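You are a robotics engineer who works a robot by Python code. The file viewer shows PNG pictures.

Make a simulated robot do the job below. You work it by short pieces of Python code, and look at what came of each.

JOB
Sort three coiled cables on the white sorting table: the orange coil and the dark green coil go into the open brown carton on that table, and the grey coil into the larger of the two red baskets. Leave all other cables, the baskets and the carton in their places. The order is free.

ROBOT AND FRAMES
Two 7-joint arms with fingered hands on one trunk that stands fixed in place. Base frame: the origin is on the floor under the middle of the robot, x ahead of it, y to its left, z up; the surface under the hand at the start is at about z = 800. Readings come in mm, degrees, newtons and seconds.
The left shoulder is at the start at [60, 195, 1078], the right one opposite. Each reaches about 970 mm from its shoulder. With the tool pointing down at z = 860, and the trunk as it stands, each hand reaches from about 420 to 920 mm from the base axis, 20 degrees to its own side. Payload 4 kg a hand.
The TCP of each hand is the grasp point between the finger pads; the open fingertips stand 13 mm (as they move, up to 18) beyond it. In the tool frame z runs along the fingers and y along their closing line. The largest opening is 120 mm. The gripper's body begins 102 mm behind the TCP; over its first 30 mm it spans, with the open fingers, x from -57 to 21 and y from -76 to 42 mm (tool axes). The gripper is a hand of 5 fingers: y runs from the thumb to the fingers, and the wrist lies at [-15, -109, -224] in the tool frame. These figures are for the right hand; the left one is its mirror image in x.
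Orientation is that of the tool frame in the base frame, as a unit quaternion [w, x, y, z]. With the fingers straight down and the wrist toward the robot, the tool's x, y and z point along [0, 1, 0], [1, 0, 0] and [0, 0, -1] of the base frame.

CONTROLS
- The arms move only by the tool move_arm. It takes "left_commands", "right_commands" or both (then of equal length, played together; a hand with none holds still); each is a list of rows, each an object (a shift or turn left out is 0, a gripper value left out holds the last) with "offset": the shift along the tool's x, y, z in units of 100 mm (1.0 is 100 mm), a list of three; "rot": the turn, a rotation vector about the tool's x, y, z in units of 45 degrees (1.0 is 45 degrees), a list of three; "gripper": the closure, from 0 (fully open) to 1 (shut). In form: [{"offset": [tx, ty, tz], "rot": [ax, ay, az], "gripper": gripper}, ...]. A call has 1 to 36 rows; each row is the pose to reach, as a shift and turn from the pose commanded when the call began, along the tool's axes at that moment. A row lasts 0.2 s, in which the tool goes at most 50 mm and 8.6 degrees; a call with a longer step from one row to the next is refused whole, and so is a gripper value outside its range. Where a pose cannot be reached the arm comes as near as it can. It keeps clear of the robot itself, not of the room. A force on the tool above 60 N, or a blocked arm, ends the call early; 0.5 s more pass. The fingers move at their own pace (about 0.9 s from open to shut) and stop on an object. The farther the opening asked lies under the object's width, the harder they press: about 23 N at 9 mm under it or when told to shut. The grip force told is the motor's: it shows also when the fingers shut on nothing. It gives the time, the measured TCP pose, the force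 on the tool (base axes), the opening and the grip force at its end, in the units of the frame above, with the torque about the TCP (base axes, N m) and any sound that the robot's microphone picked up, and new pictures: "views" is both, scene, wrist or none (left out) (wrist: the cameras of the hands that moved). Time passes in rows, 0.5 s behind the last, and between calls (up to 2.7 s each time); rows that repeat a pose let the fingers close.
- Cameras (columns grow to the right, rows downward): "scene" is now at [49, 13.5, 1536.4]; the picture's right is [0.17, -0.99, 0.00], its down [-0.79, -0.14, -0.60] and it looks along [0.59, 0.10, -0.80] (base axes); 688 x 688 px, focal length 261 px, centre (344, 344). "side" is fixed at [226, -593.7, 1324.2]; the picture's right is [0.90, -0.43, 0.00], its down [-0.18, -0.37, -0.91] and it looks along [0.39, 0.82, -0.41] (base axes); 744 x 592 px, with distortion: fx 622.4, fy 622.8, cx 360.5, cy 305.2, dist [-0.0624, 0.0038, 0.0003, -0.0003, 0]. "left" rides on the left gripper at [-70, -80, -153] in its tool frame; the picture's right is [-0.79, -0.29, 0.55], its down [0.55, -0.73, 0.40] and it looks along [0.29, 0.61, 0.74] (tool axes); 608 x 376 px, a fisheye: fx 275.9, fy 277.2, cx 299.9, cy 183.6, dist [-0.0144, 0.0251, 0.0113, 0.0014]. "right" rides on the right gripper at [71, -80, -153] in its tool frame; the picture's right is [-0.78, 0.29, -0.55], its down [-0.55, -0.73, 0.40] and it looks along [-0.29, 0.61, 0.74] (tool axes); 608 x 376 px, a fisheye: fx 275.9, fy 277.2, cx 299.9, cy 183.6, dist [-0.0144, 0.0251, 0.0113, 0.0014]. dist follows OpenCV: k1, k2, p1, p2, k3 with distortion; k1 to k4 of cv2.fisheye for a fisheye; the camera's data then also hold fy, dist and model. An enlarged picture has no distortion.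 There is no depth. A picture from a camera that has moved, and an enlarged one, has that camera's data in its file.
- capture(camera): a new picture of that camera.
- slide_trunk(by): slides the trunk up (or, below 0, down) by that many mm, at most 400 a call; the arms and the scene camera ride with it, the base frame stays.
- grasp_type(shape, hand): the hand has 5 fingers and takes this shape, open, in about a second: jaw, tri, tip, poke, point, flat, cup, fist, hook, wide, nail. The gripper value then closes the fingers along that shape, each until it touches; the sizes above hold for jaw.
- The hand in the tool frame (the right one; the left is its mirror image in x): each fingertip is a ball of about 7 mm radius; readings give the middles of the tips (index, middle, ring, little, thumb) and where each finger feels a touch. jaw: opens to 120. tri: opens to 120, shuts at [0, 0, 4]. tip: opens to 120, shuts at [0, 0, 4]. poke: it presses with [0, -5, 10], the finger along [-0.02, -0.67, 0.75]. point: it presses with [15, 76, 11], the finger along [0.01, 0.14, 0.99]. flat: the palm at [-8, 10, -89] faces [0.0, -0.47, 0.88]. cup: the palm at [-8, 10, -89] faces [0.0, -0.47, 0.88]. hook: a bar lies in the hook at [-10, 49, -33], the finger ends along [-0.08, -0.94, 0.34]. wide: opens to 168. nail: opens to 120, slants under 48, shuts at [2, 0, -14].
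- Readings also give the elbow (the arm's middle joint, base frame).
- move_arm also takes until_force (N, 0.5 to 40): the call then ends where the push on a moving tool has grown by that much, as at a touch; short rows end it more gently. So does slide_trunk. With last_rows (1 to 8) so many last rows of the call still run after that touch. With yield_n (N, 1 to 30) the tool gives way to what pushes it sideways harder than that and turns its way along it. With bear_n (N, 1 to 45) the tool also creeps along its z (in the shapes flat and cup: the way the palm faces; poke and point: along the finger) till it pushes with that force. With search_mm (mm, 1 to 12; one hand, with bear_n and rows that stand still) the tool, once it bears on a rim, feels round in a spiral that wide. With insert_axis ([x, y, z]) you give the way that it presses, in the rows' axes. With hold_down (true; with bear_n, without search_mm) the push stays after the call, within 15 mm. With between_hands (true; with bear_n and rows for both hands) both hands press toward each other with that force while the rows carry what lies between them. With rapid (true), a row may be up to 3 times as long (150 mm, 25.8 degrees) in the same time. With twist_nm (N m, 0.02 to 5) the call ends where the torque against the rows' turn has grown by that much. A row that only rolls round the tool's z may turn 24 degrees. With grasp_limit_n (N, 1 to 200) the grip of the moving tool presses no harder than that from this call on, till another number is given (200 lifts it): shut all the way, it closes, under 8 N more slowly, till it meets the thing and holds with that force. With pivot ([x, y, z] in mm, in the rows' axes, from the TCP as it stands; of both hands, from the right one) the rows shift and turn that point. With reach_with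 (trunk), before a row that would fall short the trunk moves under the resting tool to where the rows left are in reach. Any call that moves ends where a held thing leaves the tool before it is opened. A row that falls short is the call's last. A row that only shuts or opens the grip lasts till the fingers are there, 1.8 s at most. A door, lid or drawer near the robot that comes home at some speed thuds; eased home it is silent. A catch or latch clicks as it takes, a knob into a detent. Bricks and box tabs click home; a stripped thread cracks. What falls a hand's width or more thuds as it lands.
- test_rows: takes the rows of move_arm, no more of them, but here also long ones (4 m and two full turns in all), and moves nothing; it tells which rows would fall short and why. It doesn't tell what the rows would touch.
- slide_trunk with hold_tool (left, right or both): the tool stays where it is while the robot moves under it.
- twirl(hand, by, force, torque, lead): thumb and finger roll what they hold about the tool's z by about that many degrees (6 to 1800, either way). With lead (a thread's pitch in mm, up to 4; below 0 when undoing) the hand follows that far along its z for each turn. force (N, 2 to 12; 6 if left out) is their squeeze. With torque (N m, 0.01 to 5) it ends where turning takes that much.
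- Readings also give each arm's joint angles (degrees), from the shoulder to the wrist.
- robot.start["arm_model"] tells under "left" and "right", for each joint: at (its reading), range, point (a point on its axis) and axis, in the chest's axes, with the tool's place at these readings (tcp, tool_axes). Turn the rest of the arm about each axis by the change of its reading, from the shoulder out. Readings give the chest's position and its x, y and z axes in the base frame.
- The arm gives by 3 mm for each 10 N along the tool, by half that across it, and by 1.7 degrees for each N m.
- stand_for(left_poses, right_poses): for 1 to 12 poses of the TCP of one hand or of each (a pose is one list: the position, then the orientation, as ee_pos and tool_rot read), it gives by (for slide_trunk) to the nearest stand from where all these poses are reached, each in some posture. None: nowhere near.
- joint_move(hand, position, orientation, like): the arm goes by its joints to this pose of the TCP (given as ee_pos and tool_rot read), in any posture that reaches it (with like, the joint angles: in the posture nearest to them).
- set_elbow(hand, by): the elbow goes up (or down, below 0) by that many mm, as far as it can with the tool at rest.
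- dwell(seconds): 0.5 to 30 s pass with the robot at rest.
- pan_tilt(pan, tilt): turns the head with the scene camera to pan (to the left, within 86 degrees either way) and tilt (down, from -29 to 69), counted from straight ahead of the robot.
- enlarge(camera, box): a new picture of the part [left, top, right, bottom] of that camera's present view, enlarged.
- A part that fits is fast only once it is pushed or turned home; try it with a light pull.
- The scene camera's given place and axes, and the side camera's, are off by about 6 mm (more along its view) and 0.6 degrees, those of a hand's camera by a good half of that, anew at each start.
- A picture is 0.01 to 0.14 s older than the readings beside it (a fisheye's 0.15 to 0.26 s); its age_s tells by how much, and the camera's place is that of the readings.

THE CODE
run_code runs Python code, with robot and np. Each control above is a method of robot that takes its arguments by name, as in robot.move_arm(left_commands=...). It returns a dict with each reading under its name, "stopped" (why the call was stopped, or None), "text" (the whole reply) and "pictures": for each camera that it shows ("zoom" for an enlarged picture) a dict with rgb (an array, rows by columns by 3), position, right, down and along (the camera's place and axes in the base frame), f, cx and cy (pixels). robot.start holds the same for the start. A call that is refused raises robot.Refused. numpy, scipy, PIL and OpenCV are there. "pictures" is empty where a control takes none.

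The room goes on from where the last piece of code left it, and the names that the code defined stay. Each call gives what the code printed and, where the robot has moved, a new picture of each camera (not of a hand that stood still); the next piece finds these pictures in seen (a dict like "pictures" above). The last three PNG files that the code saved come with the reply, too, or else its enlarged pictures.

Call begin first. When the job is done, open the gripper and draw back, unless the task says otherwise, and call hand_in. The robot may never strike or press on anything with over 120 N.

Request:
begin()

```text
The code runs in /workdir/runs/start0.
time_s: 0.0
left_ee_pos: [599.3, 358.8, 1199.8]
left_tool_rot: [-0.001, 0.708, 0.707, 0.0]
left_ft_force: [0.4, -0.6, -0.5]
left_moment: [-0.02, 0.01, 0.01]
left_gripper_width: 119.7
left_grip_force: 0.0
left_shape: jaw
left_fingertips: [[-6.2, 66.9, 5.3], [11.6, 67.0, 4.9], [27.5, 68.0, 0.1], [43.1, 68.8, -17.4], [-0.4, -67.2, 2.1]]
left_joint angles: [8.4, 5.3, 10.6, 88.5, -23.7, 50.4, 4.4]
left_elbow: [128.1, 318.2, 1403.4]
right_ee_pos: [606.8, -224.6, 1133.4]
right_tool_rot: [0.0, 0.707, 0.707, -0.001]
right_ft_force: [-0.3, 0.3, -0.8]
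right_moment: [0.02, 0.01, 0.0]
right_gripper_width: 119.7
right_grip_force: 0.0
right_shape: jaw
right_fingertips: [[5.3, 67.4, 4.4], [-10.6, 67.1, 4.9], [-27.8, 67.7, 0.5], [-43.5, 68.4, -18.0], [0.0, -67.7, 1.8]]
right_joint angles: [-9.4, 6.8, 4.3, 106.5, -40.8, 39.4, 32.7]
right_elbow: [137.3, -296.6, 1407.3]
trunk travel left (down, up): [-500.0, 90.0]
chest position: [1.6, 0.3, 1076.2]
chest axes: [[1.0, -0.0002, -0.0016], [0.0002, 1.0, -0.0003], [0.0016, 0.0003, 1.0]]
head pan, tilt: [9.7, 53.1]
at 0 s; pictures: scene, right, left, side
```

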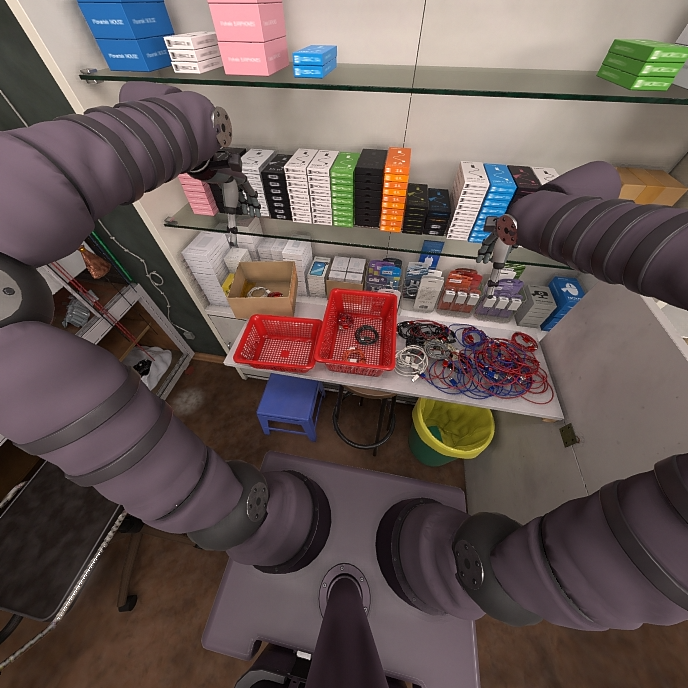

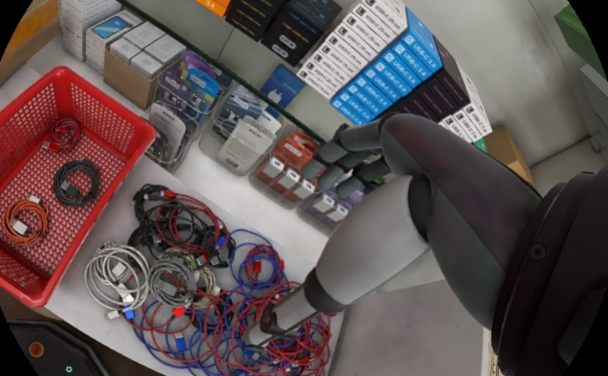

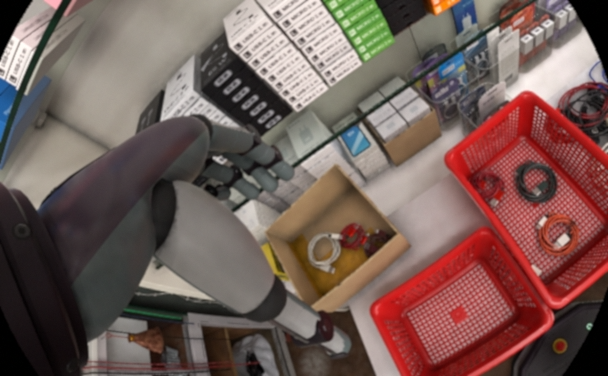

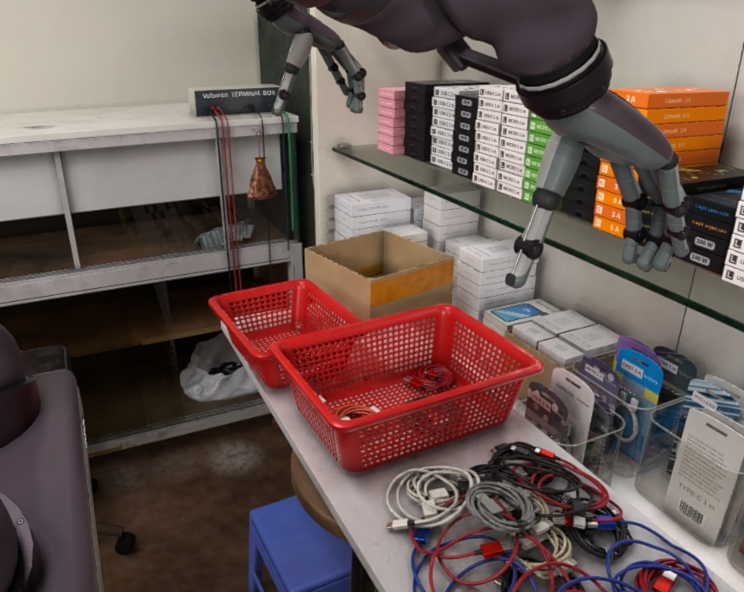

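```python
print(robot.start.keys())
print(robot.start['arm_model'])
for k,v in robot.start['pictures'].items():
    print(k,{a:b for a,b in v.items() if a!='rgb'})
r=robot.enlarge(camera='scene',box=[300,270,440,410]);z1=r['pictures']['zoom']
r=robot.enlarge(camera='side',box=[360,410,660,592]);z2=r['pictures']['zoom']
r=robot.enlarge(camera='right',box=[0,100,260,360]);z3=r['pictures']['zoom']
print({a:b for a,b in z1.items() if a!='rgb'}, z1['rgb'].shape)
```

```text
dict_keys(['stopped', 'text', 'time_s', 'left_ee_pos', 'left_tool_rot', 'left_ft_force', 'left_moment', 'left_gripper_width', 'left_grip_force', 'left_shape', 'left_fingertips', 'left_joint angles', 'left_elbow', 'right_ee_pos', 'right_tool_rot', 'right_ft_force', 'right_moment', 'right_gripper_width', 'right_grip_force', 'right_shape', 'right_fingertips', 'right_joint angles', 'right_elbow', 'trunk travel left (down, up)', 'chest position', 'chest axes', 'head pan, tilt', 'pictures', 'arm_model'])
{'left': {'at': [8.4, 5.32, 10.64, 88.45, -23.67, 50.35, 4.38], 'range': [[-129.0, 129.0], [-84.0, 118.0], [-147.0, 147.0], [2.0, 147.0], [-164.0, 164.0], [-115.0, 115.0], [-172.0, 172.0]], 'point': [[58.5, 137.4, -155.7], [58.3, 194.4, 0.4], [67.8, 231.8, 98.8], [127.5, 316.5, 325.7], [242.8, 323.2, 355.7], [486.6, 373.7, 347.8], [528.9, 373.7, 292.0]], 'axis': [[-0.0015, 0.3427, 0.9395], [-0.1456, 0.9294, -0.3392], [-0.0902, -0.3539, -0.9309], [0.0387, 0.9328, -0.3584], [-0.9973, 0.0588, 0.0453], [0.0609, 0.9971, 0.0461], [-0.6036, 0.0, 0.7973]], 'slides': [False, False, False, False, False, False, False], 'tcp': [595.7, 358.7, 124.4], 'tool_axes': [[0.0001, 1.0, 0.0], [1.0, -0.0001, 0.0023], [0.0023, 0.0, -1.0]]}, 'right': {'at': [-9.4, 6.77, 4.31, 106.48, -40.83, 39.41, 32.67], 'range': [[-129.0, 129.0], [-84.0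, 118.0], [-147.0, 147.0], [2.0, 147.0], [-164.0, 164.0], [-115.0, 115.0], [-172.0, 172.0]], 'point': [[58.5, -137.9, -155.8], [58.3, -194.9, 0.3], [70.4, -229.0, 99.6], [135.0, -298.7, 330.3], [250.5, -268.8, 330.7], [493.1, -241.0, 281.3], [535.4, -241.0, 225.5]], 'axis': [[0.0015, 0.3431, -0.9393], [-0.1638, 0.9267, 0.3383], [0.1148, -0.3227, 0.9395], [-0.237, 0.9096, 0.3413], [0.8925, 0.3426, -0.2933], [-0.4302, 0.842, -0.3255], [0.6036, 0.0002, -0.7973]], 'slides': [False, False, False, False, False, False, False], 'tcp': [602.2, -226.0, 57.9], 'tool_axes': [[0.0002, 1.0, 0.0004], [1.0, -0.0002, 0.0022], [0.0022, 0.0004, -1.0]]}}
scene {'position': array([  49. ,   13.5, 1536.4]), 'right': array([ 0.1687, -0.9857,  0.    ]), 'down': array([-0.7887, -0.135 , -0.5998]), 'along': array([ 0.5912,  0.1012, -0.8002]), 'f': 261.4, 'cx': 344.0, 'cy': 344.0, 'age_s': 0.018}
right {'position': array([ 525.8, -154.2, 1286.8]), 'right': array([ 0.2904, -0.7861,  0.5456]), 'down': array([-0.7352, -0.5483, -0.3987]), 'along': array([ 0.6125, -0.2853, -0.7372]), 'f': 275.9, 'cx': 299.9, 'cy': 183.6, 'fy': 277.2, 'dist': array([-0.0144,  0.0251,  0.0113,  0.0014]), 'model': 'fisheye', 'age_s': 0.223}
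left {'position': array([ 520.1,  289.2, 1352.7]), 'right': array([-0.2919, -0.7846, -0.5471]), 'down': array([-0.7343,  0.5504, -0.3974]), 'along': array([ 0.6129,  0.2857, -0.7367]), 'f': 275.9, 'cx': 299.9, 'cy': 183.6, 'fy': 277.2, 'dist': array([-0.0144,  0.0251,  0.0113,  0.0014]), 'model': 'fisheye', 'age_s': 0.168}
side {'position': array([ 226. , -593.7, 1324.2]), 'right': array([ 0.9036, -0.4283,  0.    ]), 'down': array([-0.1759, -0.371 , -0.9118]), 'along': array([ 0.3905,  0.824 , -0.4106]), 'f': 622.4, 'cx': 360.5, 'cy': 305.2, 'fy': 622.8, 'dist': array([-0.0624,  0.0038,  0.0003, -0.0003,  0.    ]), 'model': 'radial', 'age_s': 0.035}
{'position': array([  49. ,   13.5, 1536.4]), 'right': array([ 0.1687, -0.9857,  0.    ]), 'down': array([-0.7887, -0.135 , -0.5998]), 'along': array([ 0.5912,  0.1012, -0.8002]), 'f': 1284.4, 'cx': 216.2, 'cy': 363.7, 'age_s': 0.018} (688, 688, 3)
at 0 s; pictures: 002_zoom.png, 003_zoom.png, 004_zoom.png
```

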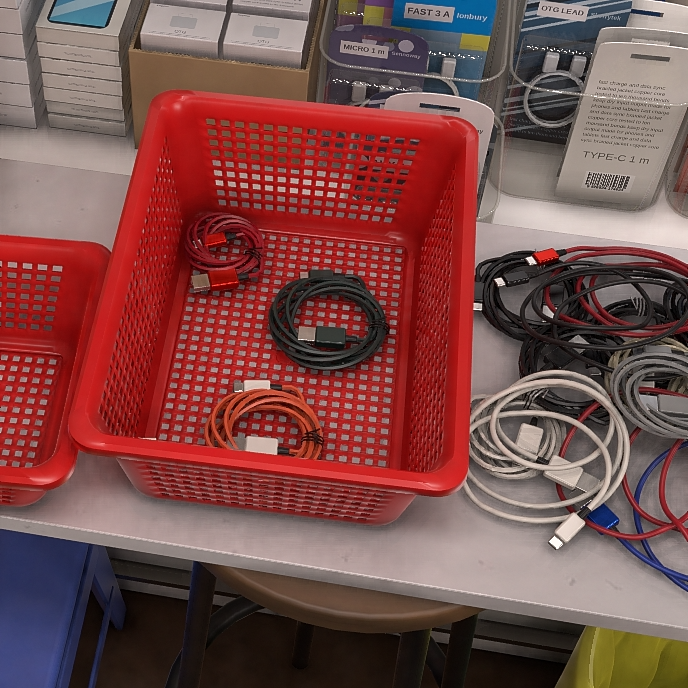

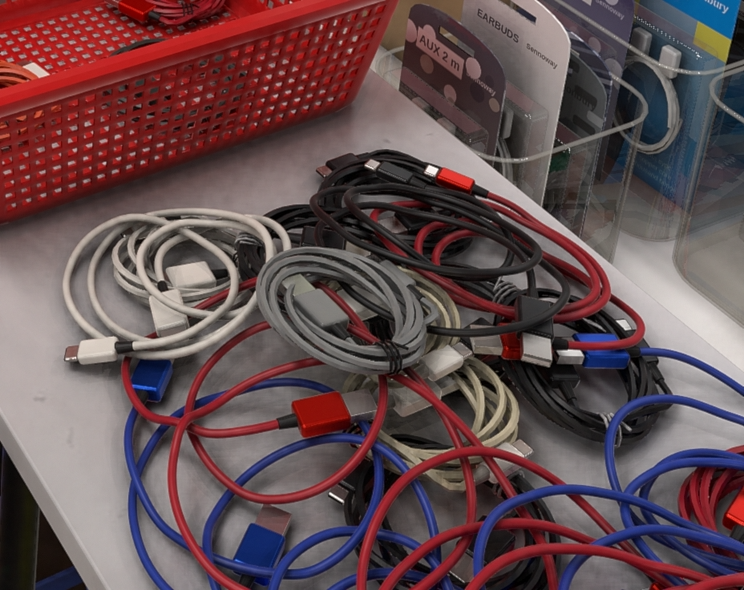

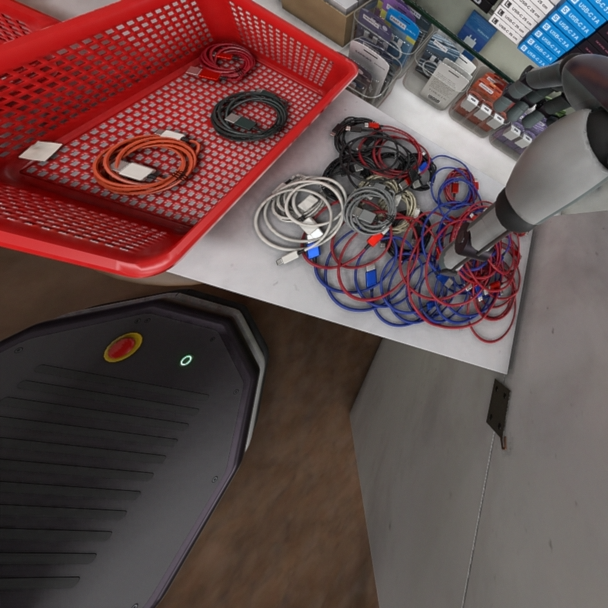

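```python
import cv2
from PIL import Image, ImageDraw
from scipy.spatial.transform import Rotation as Rot
np.set_printoptions(precision=1,suppress=True)
def ray(c,u,v):
    fy=c.get('fy',c['f'])
    K=np.array([[c['f'],0,c['cx']],[0,fy,c['cy']],[0,0,1.]])
    p=np.array([[[u,v]]],float)
    m=c.get('model')
    if m=='fisheye': x,y=cv2.fisheye.undistortPoints(p,K,np.array(c['dist'],float))[0,0]
    elif m=='radial': x,y=cv2.undistortPoints(p,K,np.array(c['dist'],float))[0,0]
    else: x,y=(u-c['cx'])/c['f'],(v-c['cy'])/fy
    d=x*np.array(c['right'])+y*np.array(c['down'])+np.array(c['along'])
    return np.array(c['position'],float),d/np.linalg.norm(d)
def proj(c,P):
    P=np.atleast_2d(np.array(P,float))-np.array(c['position'])
    Q=np.stack([P@c['right'],P@c['down'],P@c['along']],1)
    fy=c.get('fy',c['f'])
    K=np.array([[c['f'],0,c['cx']],[0,fy,c['cy']],[0,0,1.]])
    m=c.get('model')
    if m=='fisheye': return cv2.fisheye.projectPoints(Q[None],np.zeros(3),np.zeros(3),K,np.array(c['dist'],float))[0][0]
    if m=='radial': return cv2.projectPoints(Q,np.zeros(3),np.zeros(3),K,np.array(c['dist'],float))[0][:,0]
    return np.stack([c['f']*Q[:,0]/Q[:,2]+c['cx'],fy*Q[:,1]/Q[:,2]+c['cy']],1)
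def onz(c,u,v,z):
    o,d=ray(c,u,v);return o+d*(z-o[2])/d[2]
def tri(*obs):
    A=np.zeros((3,3));b=np.zeros(3);R=[]
    for c,u,v in obs:
        o,d=ray(c,u,v);M=np.eye(3)-np.outer(d,d);A+=M;b+=M@o;R.append((o,M))
    p=np.linalg.solve(A,b)
    return p,np.array([np.linalg.norm(M@(p-o)) for o,M in R])
S0=robot.start['pictures']
z4=robot.enlarge(camera='scene',box=[385,305,485,405])['pictures']['zoom']
z5=robot.enlarge(camera='scene',box=[205,240,345,380])['pictures']['zoom']
z6=robot.enlarge(camera='right',box=[120,225,230,335])['pictures']['zoom']
```

```text
at 0 s; pictures: 005_zoom.png, 006_zoom.png, 007_zoom.png
```

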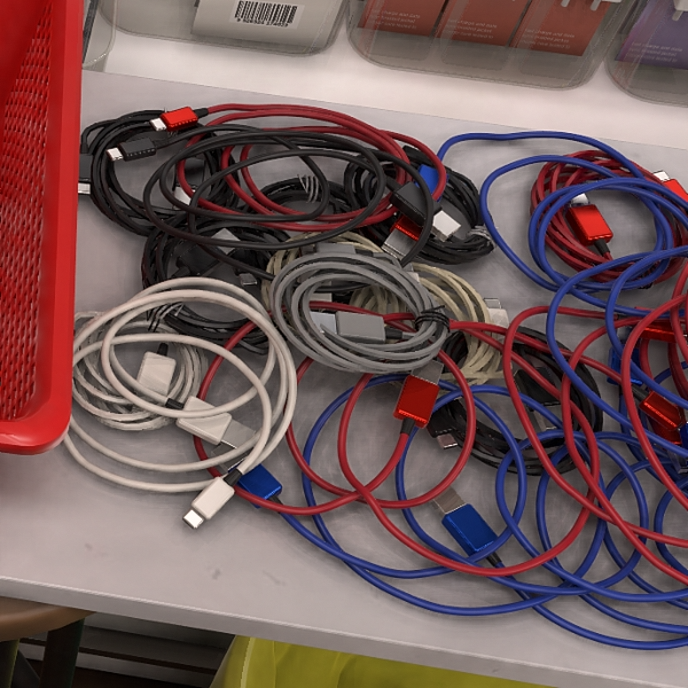

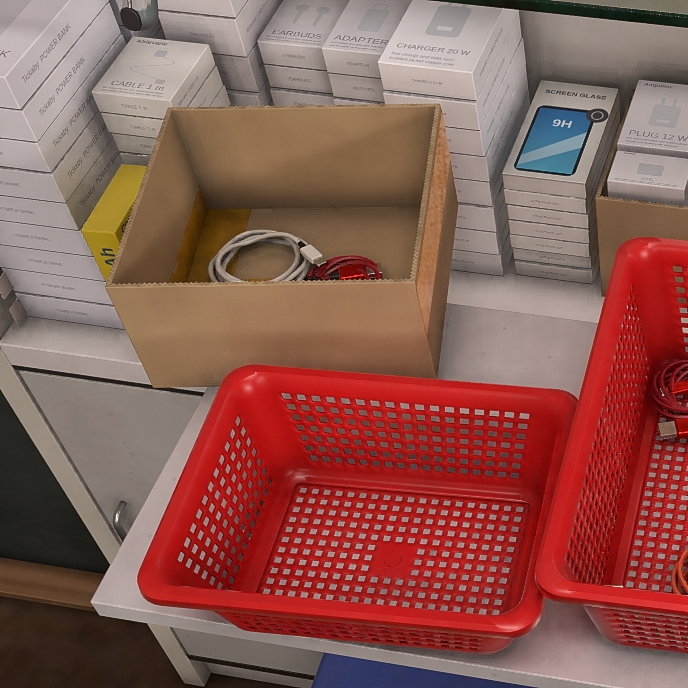

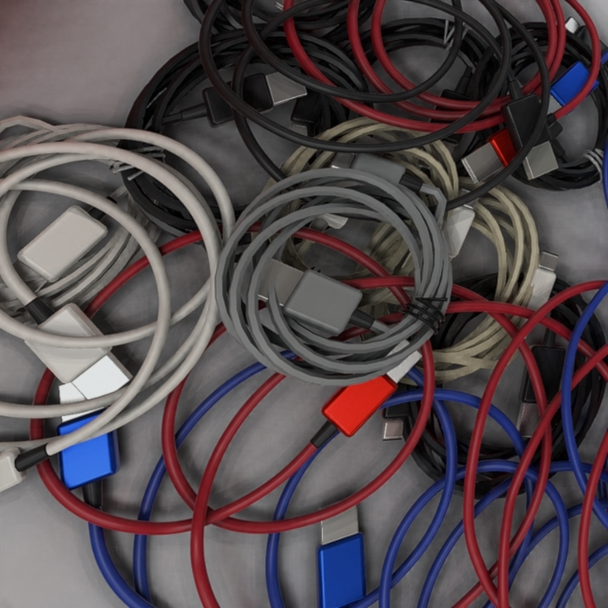

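```python
print('tie',tri((z4,432,318),(z6,425,315),(z2,392,353)))
print('usb',tri((z4,360,326),(z6,322,302),(z2,320,308)))
print('red usb',tri((z4,416,400),(z6,358,405),(z2,320,413)))
print('blue usb',tri((z4,468,530),(z6,341,570),(z2,258,548)))
print('red usb2',tri((z4,178,118),(z2,454,180)))
z7=robot.enlarge(camera='left',box=[440,90,608,310])['pictures']['zoom']
z8=robot.enlarge(camera='left',box=[250,150,430,330])['pictures']['zoom']
z9=robot.enlarge(camera='side',box=[190,210,560,490])['pictures']['zoom']
```

```text
tie (array([ 581.2, -226.7,  857.8]), array([5.2, 4.5, 1.8]))
usb (array([ 570.4, -192.8,  858.9]), array([5.8, 5. , 1.1]))
red usb (array([ 549.1, -224.3,  836. ]), array([5. , 4.2, 1.4]))
blue usb (array([ 501.9, -252.1,  808.8]), array([6.5, 4.8, 2.4]))
red usb2 (array([ 712.2, -118.6,  828.7]), array([1.7, 1.7]))
at 0 s; pictures: 008_zoom.png, 009_zoom.png, 010_zoom.png
```

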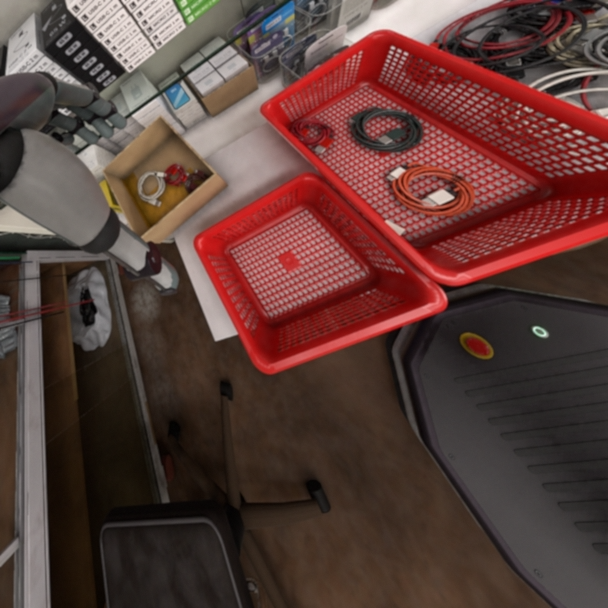

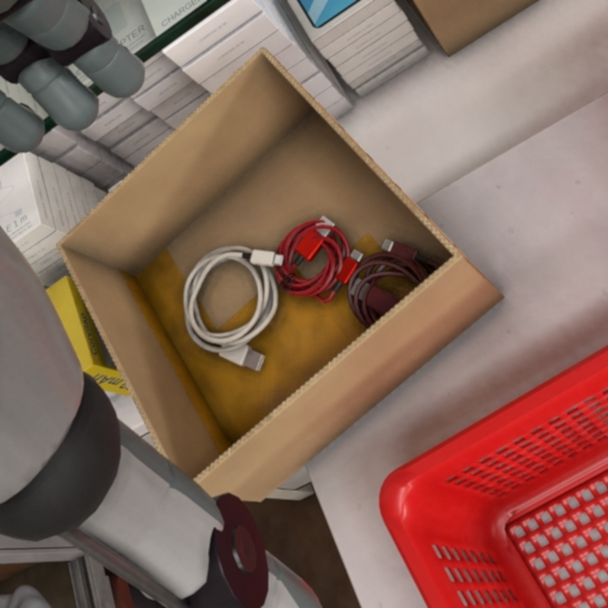

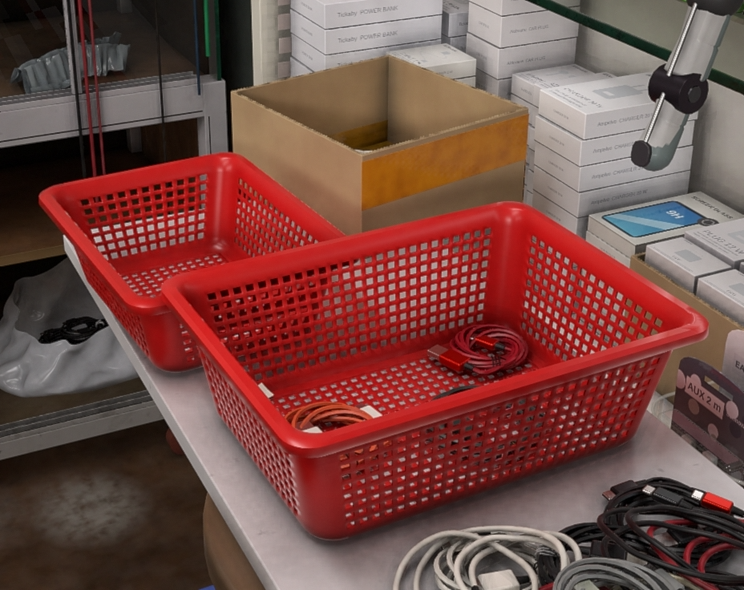

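```python
print('carton')
for a,b,c in [((170,107),(60,245),(388,56)),((440,105),(263,48),(528,110)),((417,281),(460,255),(361,153)),((107,285),(195,480),(232,92))]:
    print(tri((z5,*a),(z8,*b),(z9,*c)))
print('basket')
for a,b,c in [((160,97),(266,108),(515,205)),((473,125),(380,33),(706,325)),((463,488),None,(297,448)),((73,440),(445,282),(165,286))]:
    o=[(z1,*a),(z9,*c)]+([(z7,*b)] if b else [])
    print(tri(*o))
print('green usb',tri((z1,331,337),(z3,241,122),(z7,394,136)))
print('orange usb',tri((z1,261,445),(z3,138,172),(z7,440,198)))
print('orange c',tri((z1,257,385),(z3,173,135),(z7,397,173)))
print('green ctr',tri((z1,327,322),(z3,249,115),(z7,387,130)))
print('orange ctr',tri((z1,263,428),(z3,146,164),(z7,432,190)))
print('red ctr',tri((z1,224,247),(z3,228,61),(z9,490,347)))
print('white in carton',tri((z5,312,255),(z8,263,258)))
print('carton bottom nr',tri((z5,437,378),(z8,502,296)))
for p in [(0,580),(688,665)]: print(onz(z4,*p,800))
# shelf edge
print('shelf corner',tri((S0['scene'],165,222),(S0['side'],333,149)))
for p in [(165,222),(300,240),(440,255),(560,266)]: print([onz(S0['scene'],*p,z) for z in (1050,1080,1100)])
for p in [(333,149),(520,228),(740,320)]: print([onz(S0['side'],*p,z) for z in (1050,1080,1100)])
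```

```text
carton
(array([831.1, 567.3, 914.9]), array([7.7, 8.5, 1. ]))
(array([881.2, 363. , 907.8]), array([8.9, 8.2, 2.4]))
(array([677.9, 320.5, 912.4]), array([9.5, 8.2, 2.6]))
(array([633.9, 522.9, 915.7]), array([2.2, 1.8, 1.5]))
basket
(array([745.7, 177.7, 906.9]), array([3.6, 3.1, 4.7]))
(array([758.7, -42.5, 902.1]), array([9.1, 5.5, 9. ]))
(array([449.1, -60.1, 912.5]), array([1.9, 1.9]))
(array([446.7, 171.8, 904. ]), array([4.6, 2.1, 4.5]))
green usb (array([621. ,  38. , 811.5]), array([9.9, 5.7, 6.4]))
orange usb (array([519.8,  69.7, 810.5]), array([6.4, 2.4, 6.5]))
orange c (array([570.2,  80.7, 809.7]), array([6.9, 3.1, 5.9]))
green ctr (array([634.2,  39.5, 812.7]), array([7. , 5. , 4.7]))
orange ctr (array([531.1,  69.9, 814.5]), array([6.1, 1.7, 5.5]))
red ctr (array([691.3, 118.8, 820.3]), array([4. , 2.8, 1.5]))
white in carton (array([783.6, 456.3, 818.8]), array([8.1, 8.1]))
carton bottom nr (array([682.4, 322.7, 801.6]), array([7.8, 7.8]))
[440.7 -49.1 800. ]
[ 450.3 -350.   800. ]
shelf corner (array([ 802.8,  766.7, 1065.5]), array([5.3, 5.3]))
[array([ 837.9,  798.1, 1050. ]), array([ 789.2,  749.7, 1080. ]), array([ 756.8,  717.4, 1100. ])]
[array([ 808.3,  291.4, 1050. ]), array([ 761.4,  274.2, 1080. ]), array([ 730.2,  262.8, 1100. ])]
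[array([ 801.2, -161.8, 1050. ]), array([ 754.8, -151. , 1080. ]), array([ 723.9, -143.8, 1100. ])]
[array([ 805.3, -513.5, 1050. ]), array([ 758.7, -481. , 1080. ]), array([ 727.6, -459.3, 1100. ])]
[array([ 824.2,  825.4, 1050. ]), array([ 758.7,  670.2, 1080. ]), array([ 715.1,  566.6, 1100. ])]
[array([ 821.8,  108. , 1050. ]), array([ 756.6,   31.2, 1080. ]), array([ 713.2,  -20. , 1100. ])]
[array([ 828.6, -246.9, 1050. ]), array([ 762.7, -284.8, 1080. ]), array([ 718.7, -310.1, 1100. ])]
at 0 s; pictures: none, as the robot has not moved
```

```python
ST=dict(robot.start)
def upd(r):
    for k,v in r.items():
        if k not in('pictures','text'): ST[k]=v
    return r
def q2R(q): return Rot.from_quat([q[1],q[2],q[3],q[0]])
def R2q(R):
    q=R.as_quat();return [q[3],q[0],q[1],q[2]]
R0=Rot.from_matrix(np.array([[0,1,0],[1,0,0],[0,0,-1.]]).T)
def ori(yaw=0,pitch=0,roll=0):
    # yaw about base z; pitch>0: fingers lean forward (tool +y); roll about tool y
    return Rot.from_euler('z',yaw,degrees=True)*R0*Rot.from_euler('x',-pitch,degrees=True)*Rot.from_euler('y',roll,degrees=True)
def pose(h): return np.array(ST[h+'_ee_pos'],float),q2R(ST[h+'_tool_rot'])
def rows_to(h,p,R=None,g=None,step=30,astep=6,hold=0,ease=True):
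    p0,Rc=pose(h)
    if R is None: R=Rc
    d=Rc.inv().apply(np.array(p,float)-p0); rv=np.degrees((Rc.inv()*R).as_rotvec())
    n=max(np.linalg.norm(d)/step,np.linalg.norm(rv)/astep,1)
    n=int(np.ceil(n*(1.3 if ease and n>2 else 1)))
    rows=[]
    for i in range(1,n+1):
        t=i/n
        s=(0.6*(3*t*t-2*t**3)+0.4*t) if ease else t
        row={'offset':list(d*s/100),'rot':list(rv*s/45)}
        if g is not None: row['gripper']=g
        rows.append(row)
    return rows+[dict(rows[-1]) for _ in range(hold)]
def show(h):
    p,R=pose(h)
    print(h,'pos',p,'y',np.round(R.apply([0,1,0]),2).tolist(),'z',np.round(R.apply([0,0,1]),2).tolist(),'F',ST[h+'_ft_force'],'w',ST[h+'_gripper_width'],'gf',ST[h+'_grip_force'],'stop',ST['stopped'])
def go(h,p,R=None,g=None,step=30,astep=6,hold=0,ease=True,v=False,**kw):
    rows=rows_to(h,p,R,g,step,astep,hold,ease)
    r=upd(robot.move_arm(**{h+'_commands':rows},**kw))
    if v: print(r['text'])
    else: show(h)
    return r
def test(h,p,R=None):
    r=robot.test_rows(**{h+'_commands':rows_to(h,p,R)});print(r['text'])
print(ori(0,20).apply([0,0,1]))
test('left',[540,90,1030],ori(-90))
test('left',[531,70,815],ori(-90))
test('left',[634,40,815],ori(0))
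test('left',[634,40,815],ori(-45))
test('left',[710,430,900],ori(0))
test('left',[710,430,900],ori(-45))
```

```text
[ 0.3  0.  -0.9]
every row is in reach
left fingertips at the last pose, as now bent (base frame): [[534.0, 23.0, 1026.0], [551.0, 23.0, 1026.0], [568.0, 22.0, 1031.0], [583.0, 21.0, 1049.0], [540.0, 157.0, 1029.0]]
every row is in reach
left fingertips at the last pose, as now bent (base frame): [[525.0, 3.0, 811.0], [542.0, 3.0, 811.0], [559.0, 2.0, 816.0], [574.0, 1.0, 834.0], [531.0, 137.0, 814.0]]
every row is in reach
left fingertips at the last pose, as now bent (base frame): [[701.0, 34.0, 812.0], [701.0, 51.0, 812.0], [702.0, 68.0, 817.0], [703.0, 83.0, 835.0], [567.0, 40.0, 814.0]]
every row is in reach
left fingertips at the last pose, as now bent (base frame): [[677.0, -12.0, 812.0], [689.0, 0.0, 812.0], [702.0, 11.0, 817.0], [713.0, 21.0, 835.0], [587.0, 87.0, 814.0]]
every row is in reach
left fingertips at the last pose, as now bent (base frame): [[776.0, 424.0, 896.0], [776.0, 441.0, 896.0], [777.0, 458.0, 901.0], [778.0, 473.0, 919.0], [642.0, 430.0, 899.0]]
every row is in reach
left fingertips at the last pose, as now bent (base frame): [[753.0, 378.0, 896.0], [765.0, 390.0, 896.0], [777.0, 402.0, 901.0], [789.0, 412.0, 919.0], [662.0, 477.0, 899.0]]
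at 0 s; pictures: scene, side
```

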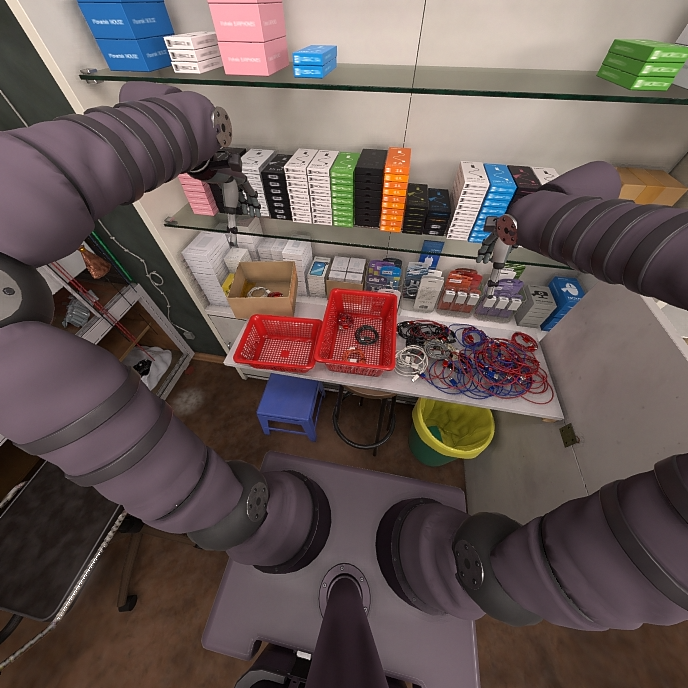

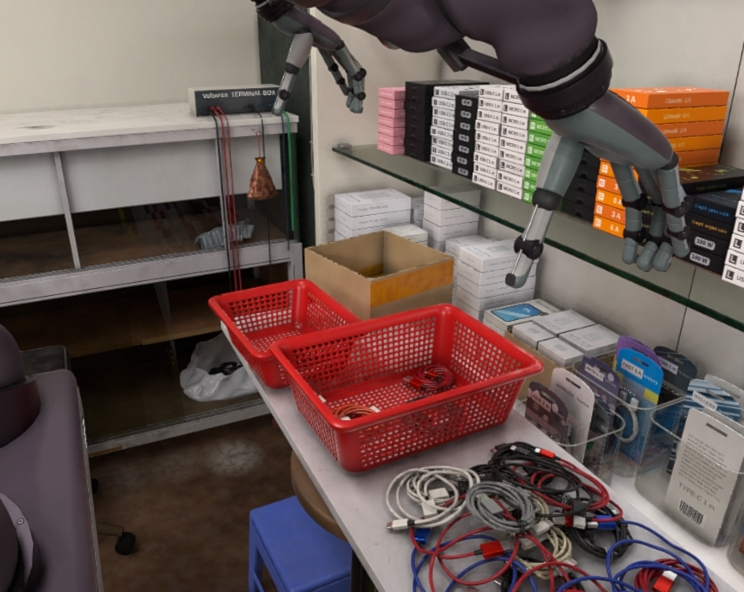

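```python
r=go('left',[580,140,1040],ori(0),hold=2,views='wrist')
A1=robot.capture(camera='left')['pictures']['left']
print(proj(A1,[[531,70,812],[634,40,812],[756,443,900]]))
r=go('left',[545,80,1000],ori(-80),hold=2,views='wrist')
A2=robot.capture(camera='left')['pictures']['left']
print(proj(A2,[[531,70,812],[634,40,812]]))
Image.fromarray(A1['rgb']).resize((1216,752),Image.LANCZOS).save('a1.png')
Image.fromarray(A2['rgb']).resize((1216,752),Image.LANCZOS).save('a2.png')
print(ST['left_joint angles'],ST['left_elbow'])
```

```text
left pos [ 578.7  142.1 1039.9] y [1.0, -0.0, -0.0] z [-0.0, 0.0, -1.0] F [-0.2, -0.1, 0.6] w 119.7 gf 0.0 stop None
[[453.5 282.8]
 [435.3 208.5]
 [189.5 253.5]]
left pos [ 545.    77.5 1001.5] y [0.18, -0.98, 0.01] z [0.0, -0.01, -1.0] F [-0.3, -0.6, 0.2] w 119.7 gf 0.1 stop None
[[395.7 267.8]
 [321.7 270.6]]
[29.1, 28.2, 54.4, 106.0, -12.8, 45.1, -53.5] [237.8, 358.2, 1338.2]
at 8 s; pictures: scene, left, side, a1.png, a2.png
```

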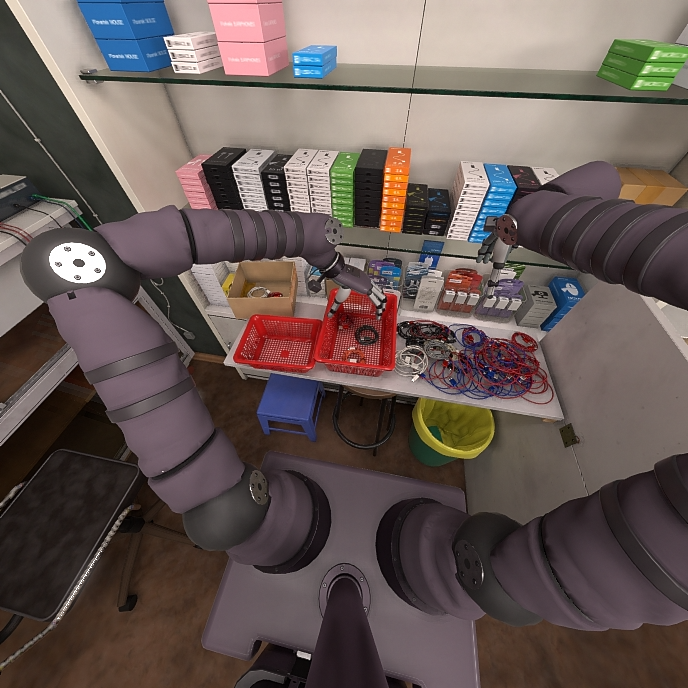

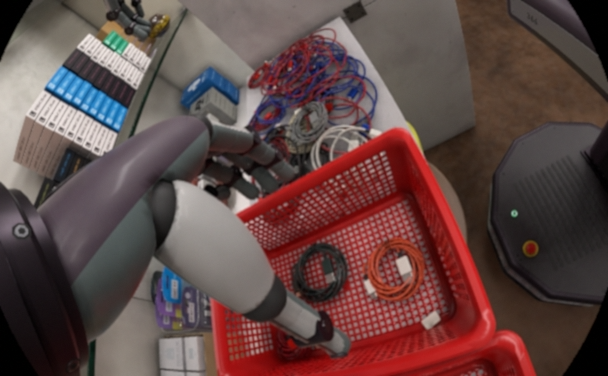

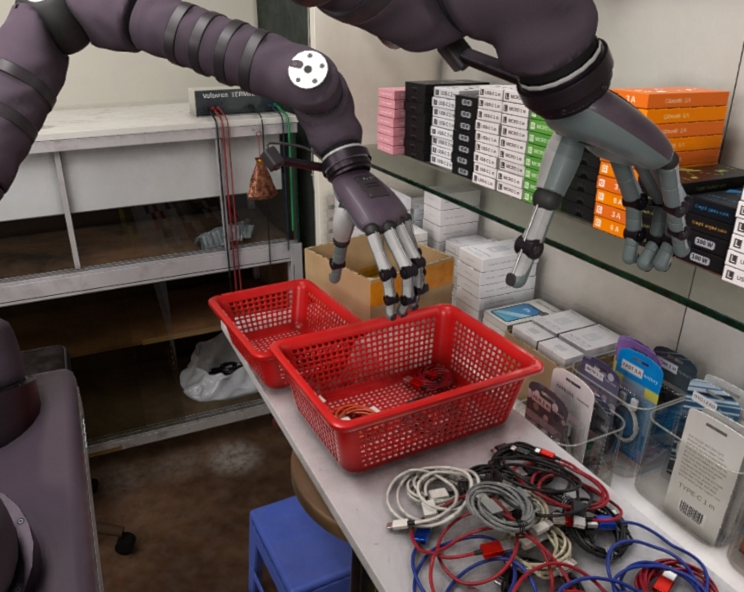

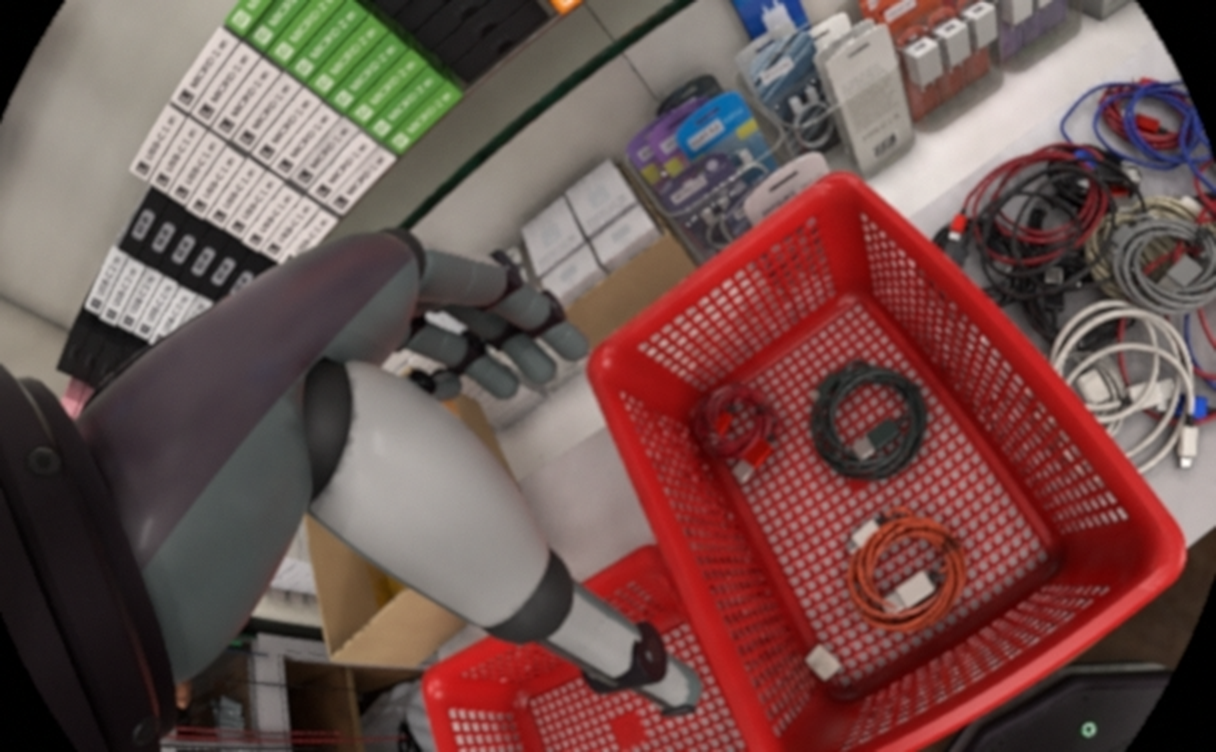

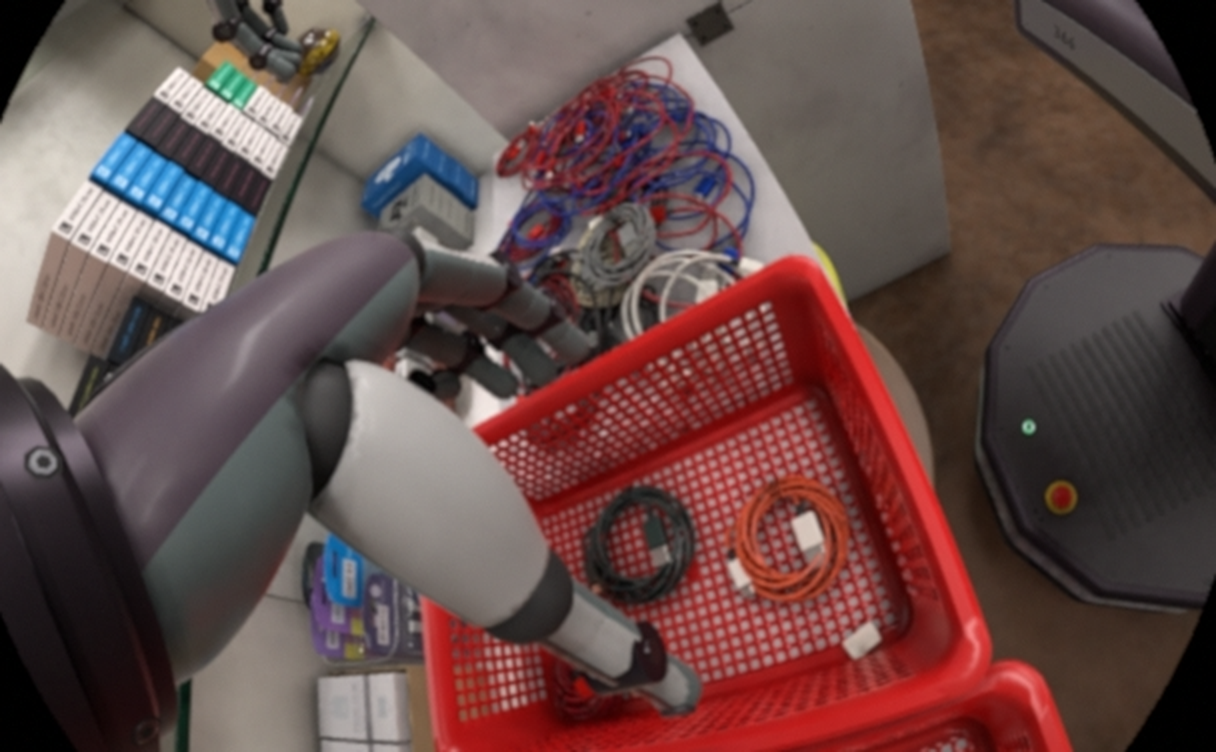

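```python
def ortho(c,x0,x1,y0,y1,z,s=3,grid=20):
    H=int((x1-x0)*s);W=int((y1-y0)*s)
    X=x1-(np.arange(H)+.5)/s;Y=y1-(np.arange(W)+.5)/s
    XX,YY=np.meshgrid(X,Y,indexing='ij')
    P=np.stack([XX.ravel(),YY.ravel(),np.full(XX.size,z)],1)
    uv=proj(c,P).reshape(H,W,2).astype(np.float32)
    im=Image.fromarray(cv2.remap(c['rgb'],uv[...,0],uv[...,1],cv2.INTER_CUBIC))
    d=ImageDraw.Draw(im,'RGBA')
    if grid:
        for x in range(int(np.ceil(x0/grid))*grid,int(x1),grid):
            d.line([(0,(x1-x)*s),(W,(x1-x)*s)],fill=(0,255,255,70));d.text((2,(x1-x)*s-10),str(x),fill=(255,255,0,255))
        for y in range(int(np.ceil(y0/grid))*grid,int(y1),grid):
            d.line([((y1-y)*s,0),((y1-y)*s,H)],fill=(0,255,255,70));d.text(((y1-y)*s+2,2),str(y),fill=(255,255,0,255))
    return im
def cat(ims,name):
    W=sum(i.width for i in ims);H=max(i.height for i in ims)
    o=Image.new('RGB',(W,H));x=0
    for i in ims:o.paste(i,(x,0));x+=i.width
    o.save(name)
B2=robot.enlarge(camera='left',box=[270,175,470,375])['pictures']['zoom']
Image.fromarray(B2['rgb']).save('b2.png')
print('orange usb',tri((A1,912/2,590/2),(A2,807/2,530/2)))
print('green usb',tri((A1,884/2,433/2),(A2,654/2,529/2)))
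print('white',tri((A1,823/2,662/2),(A2,862/2,641/2)))
print('corner',tri((A1,1178/2,555/2),(A2,805/2,262/2)))
cat([ortho(A1,460,740,-40,170,812,2.6),ortho(B2,460,740,-40,170,812,2.6)],'o.png')
```

```text
orange usb (array([515.1,  74.8, 836.1]), array([1.2, 1.2]))
green usb (array([612.3,  40.6, 834.5]), array([1.1, 1.1]))
white (array([502.3, 145.6, 826.6]), array([2.1, 2.1]))
corner (array([454.7, -43.8, 908.7]), array([1.6, 1.6]))
at 8 s; pictures: b2.png, o.png
```

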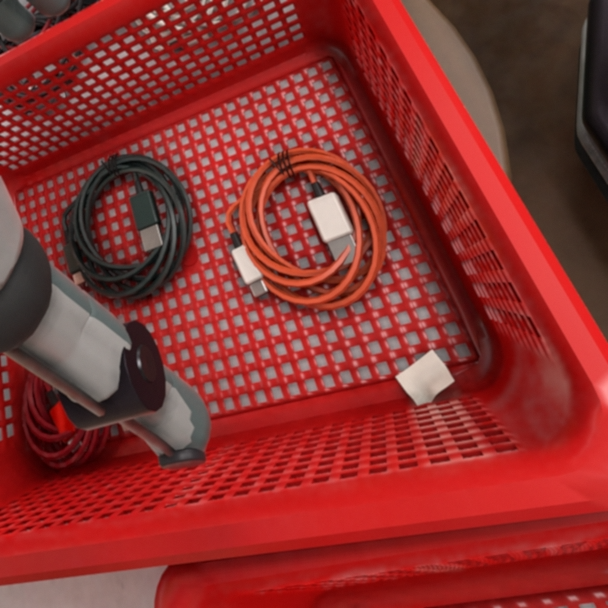

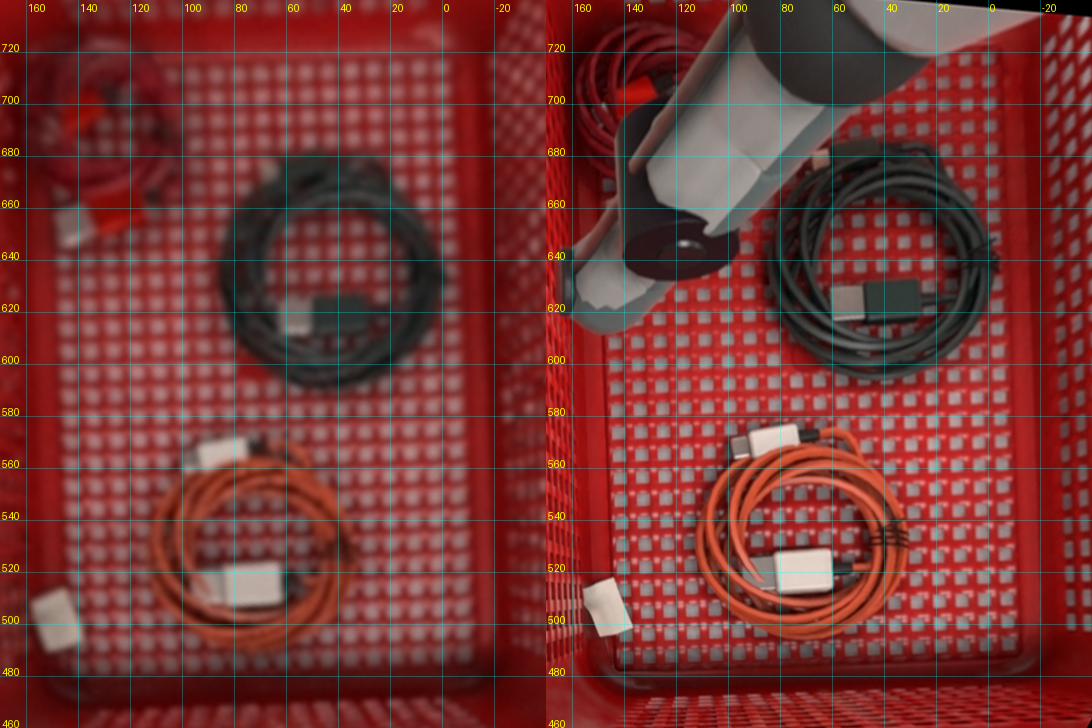

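```python
def grip(h,g,n=2,**kw):
    r=upd(robot.move_arm(**{h+'_commands':[{'gripper':g}]*n},**kw));return r
for g in (0.2,0.35,0.5,0.12):
    grip('left',g)
    print(g,ST['left_gripper_width'],ST['left_fingertips'])
r=go('left',[531,72,900],ori(-90),hold=2,step=20)
A3=robot.capture(camera='left')['pictures']['left']
B3=robot.enlarge(camera='left',box=[240,150,466,376])['pictures']['zoom']
Image.fromarray(B3['rgb']).save('b3.png')
cat([ortho(B3,460,700,-40,170,812,2.6),ortho(B2,460,700,-40,170,812,2.6)],'o.png')
```

```text
0.2 94.5 [[-5.9, 54.1, 5.2], [10.9, 55.5, 4.6], [26.8, 55.6, 0.0], [42.8, 58.0, -16.3], [0.3, -53.8, 3.7]]
0.35 77.5 [[-6.0, 45.1, 5.1], [10.2, 44.5, 5.4], [26.7, 46.7, 0.1], [43.3, 48.7, -14.7], [0.4, -45.8, 3.9]]
0.5 59.5 [[-5.9, 37.5, 5.4], [11.3, 37.2, 4.9], [27.5, 38.0, 0.4], [42.6, 41.0, -15.9], [0.0, -38.3, 4.1]]
0.12 105.4 [[-6.2, 59.1, 4.8], [11.3, 59.9, 4.7], [26.9, 59.8, -0.3], [42.3, 63.4, -14.8], [-0.1, -61.2, 3.7]]
left pos [532.8  71.6 898.2] y [0.0, -1.0, -0.0] z [-0.0, 0.0, -1.0] F [-0.4, -0.2, 0.9] w 105.3 gf 0.0 stop None
at 15 s; pictures: scene, left, side, b3.png, o.png
```

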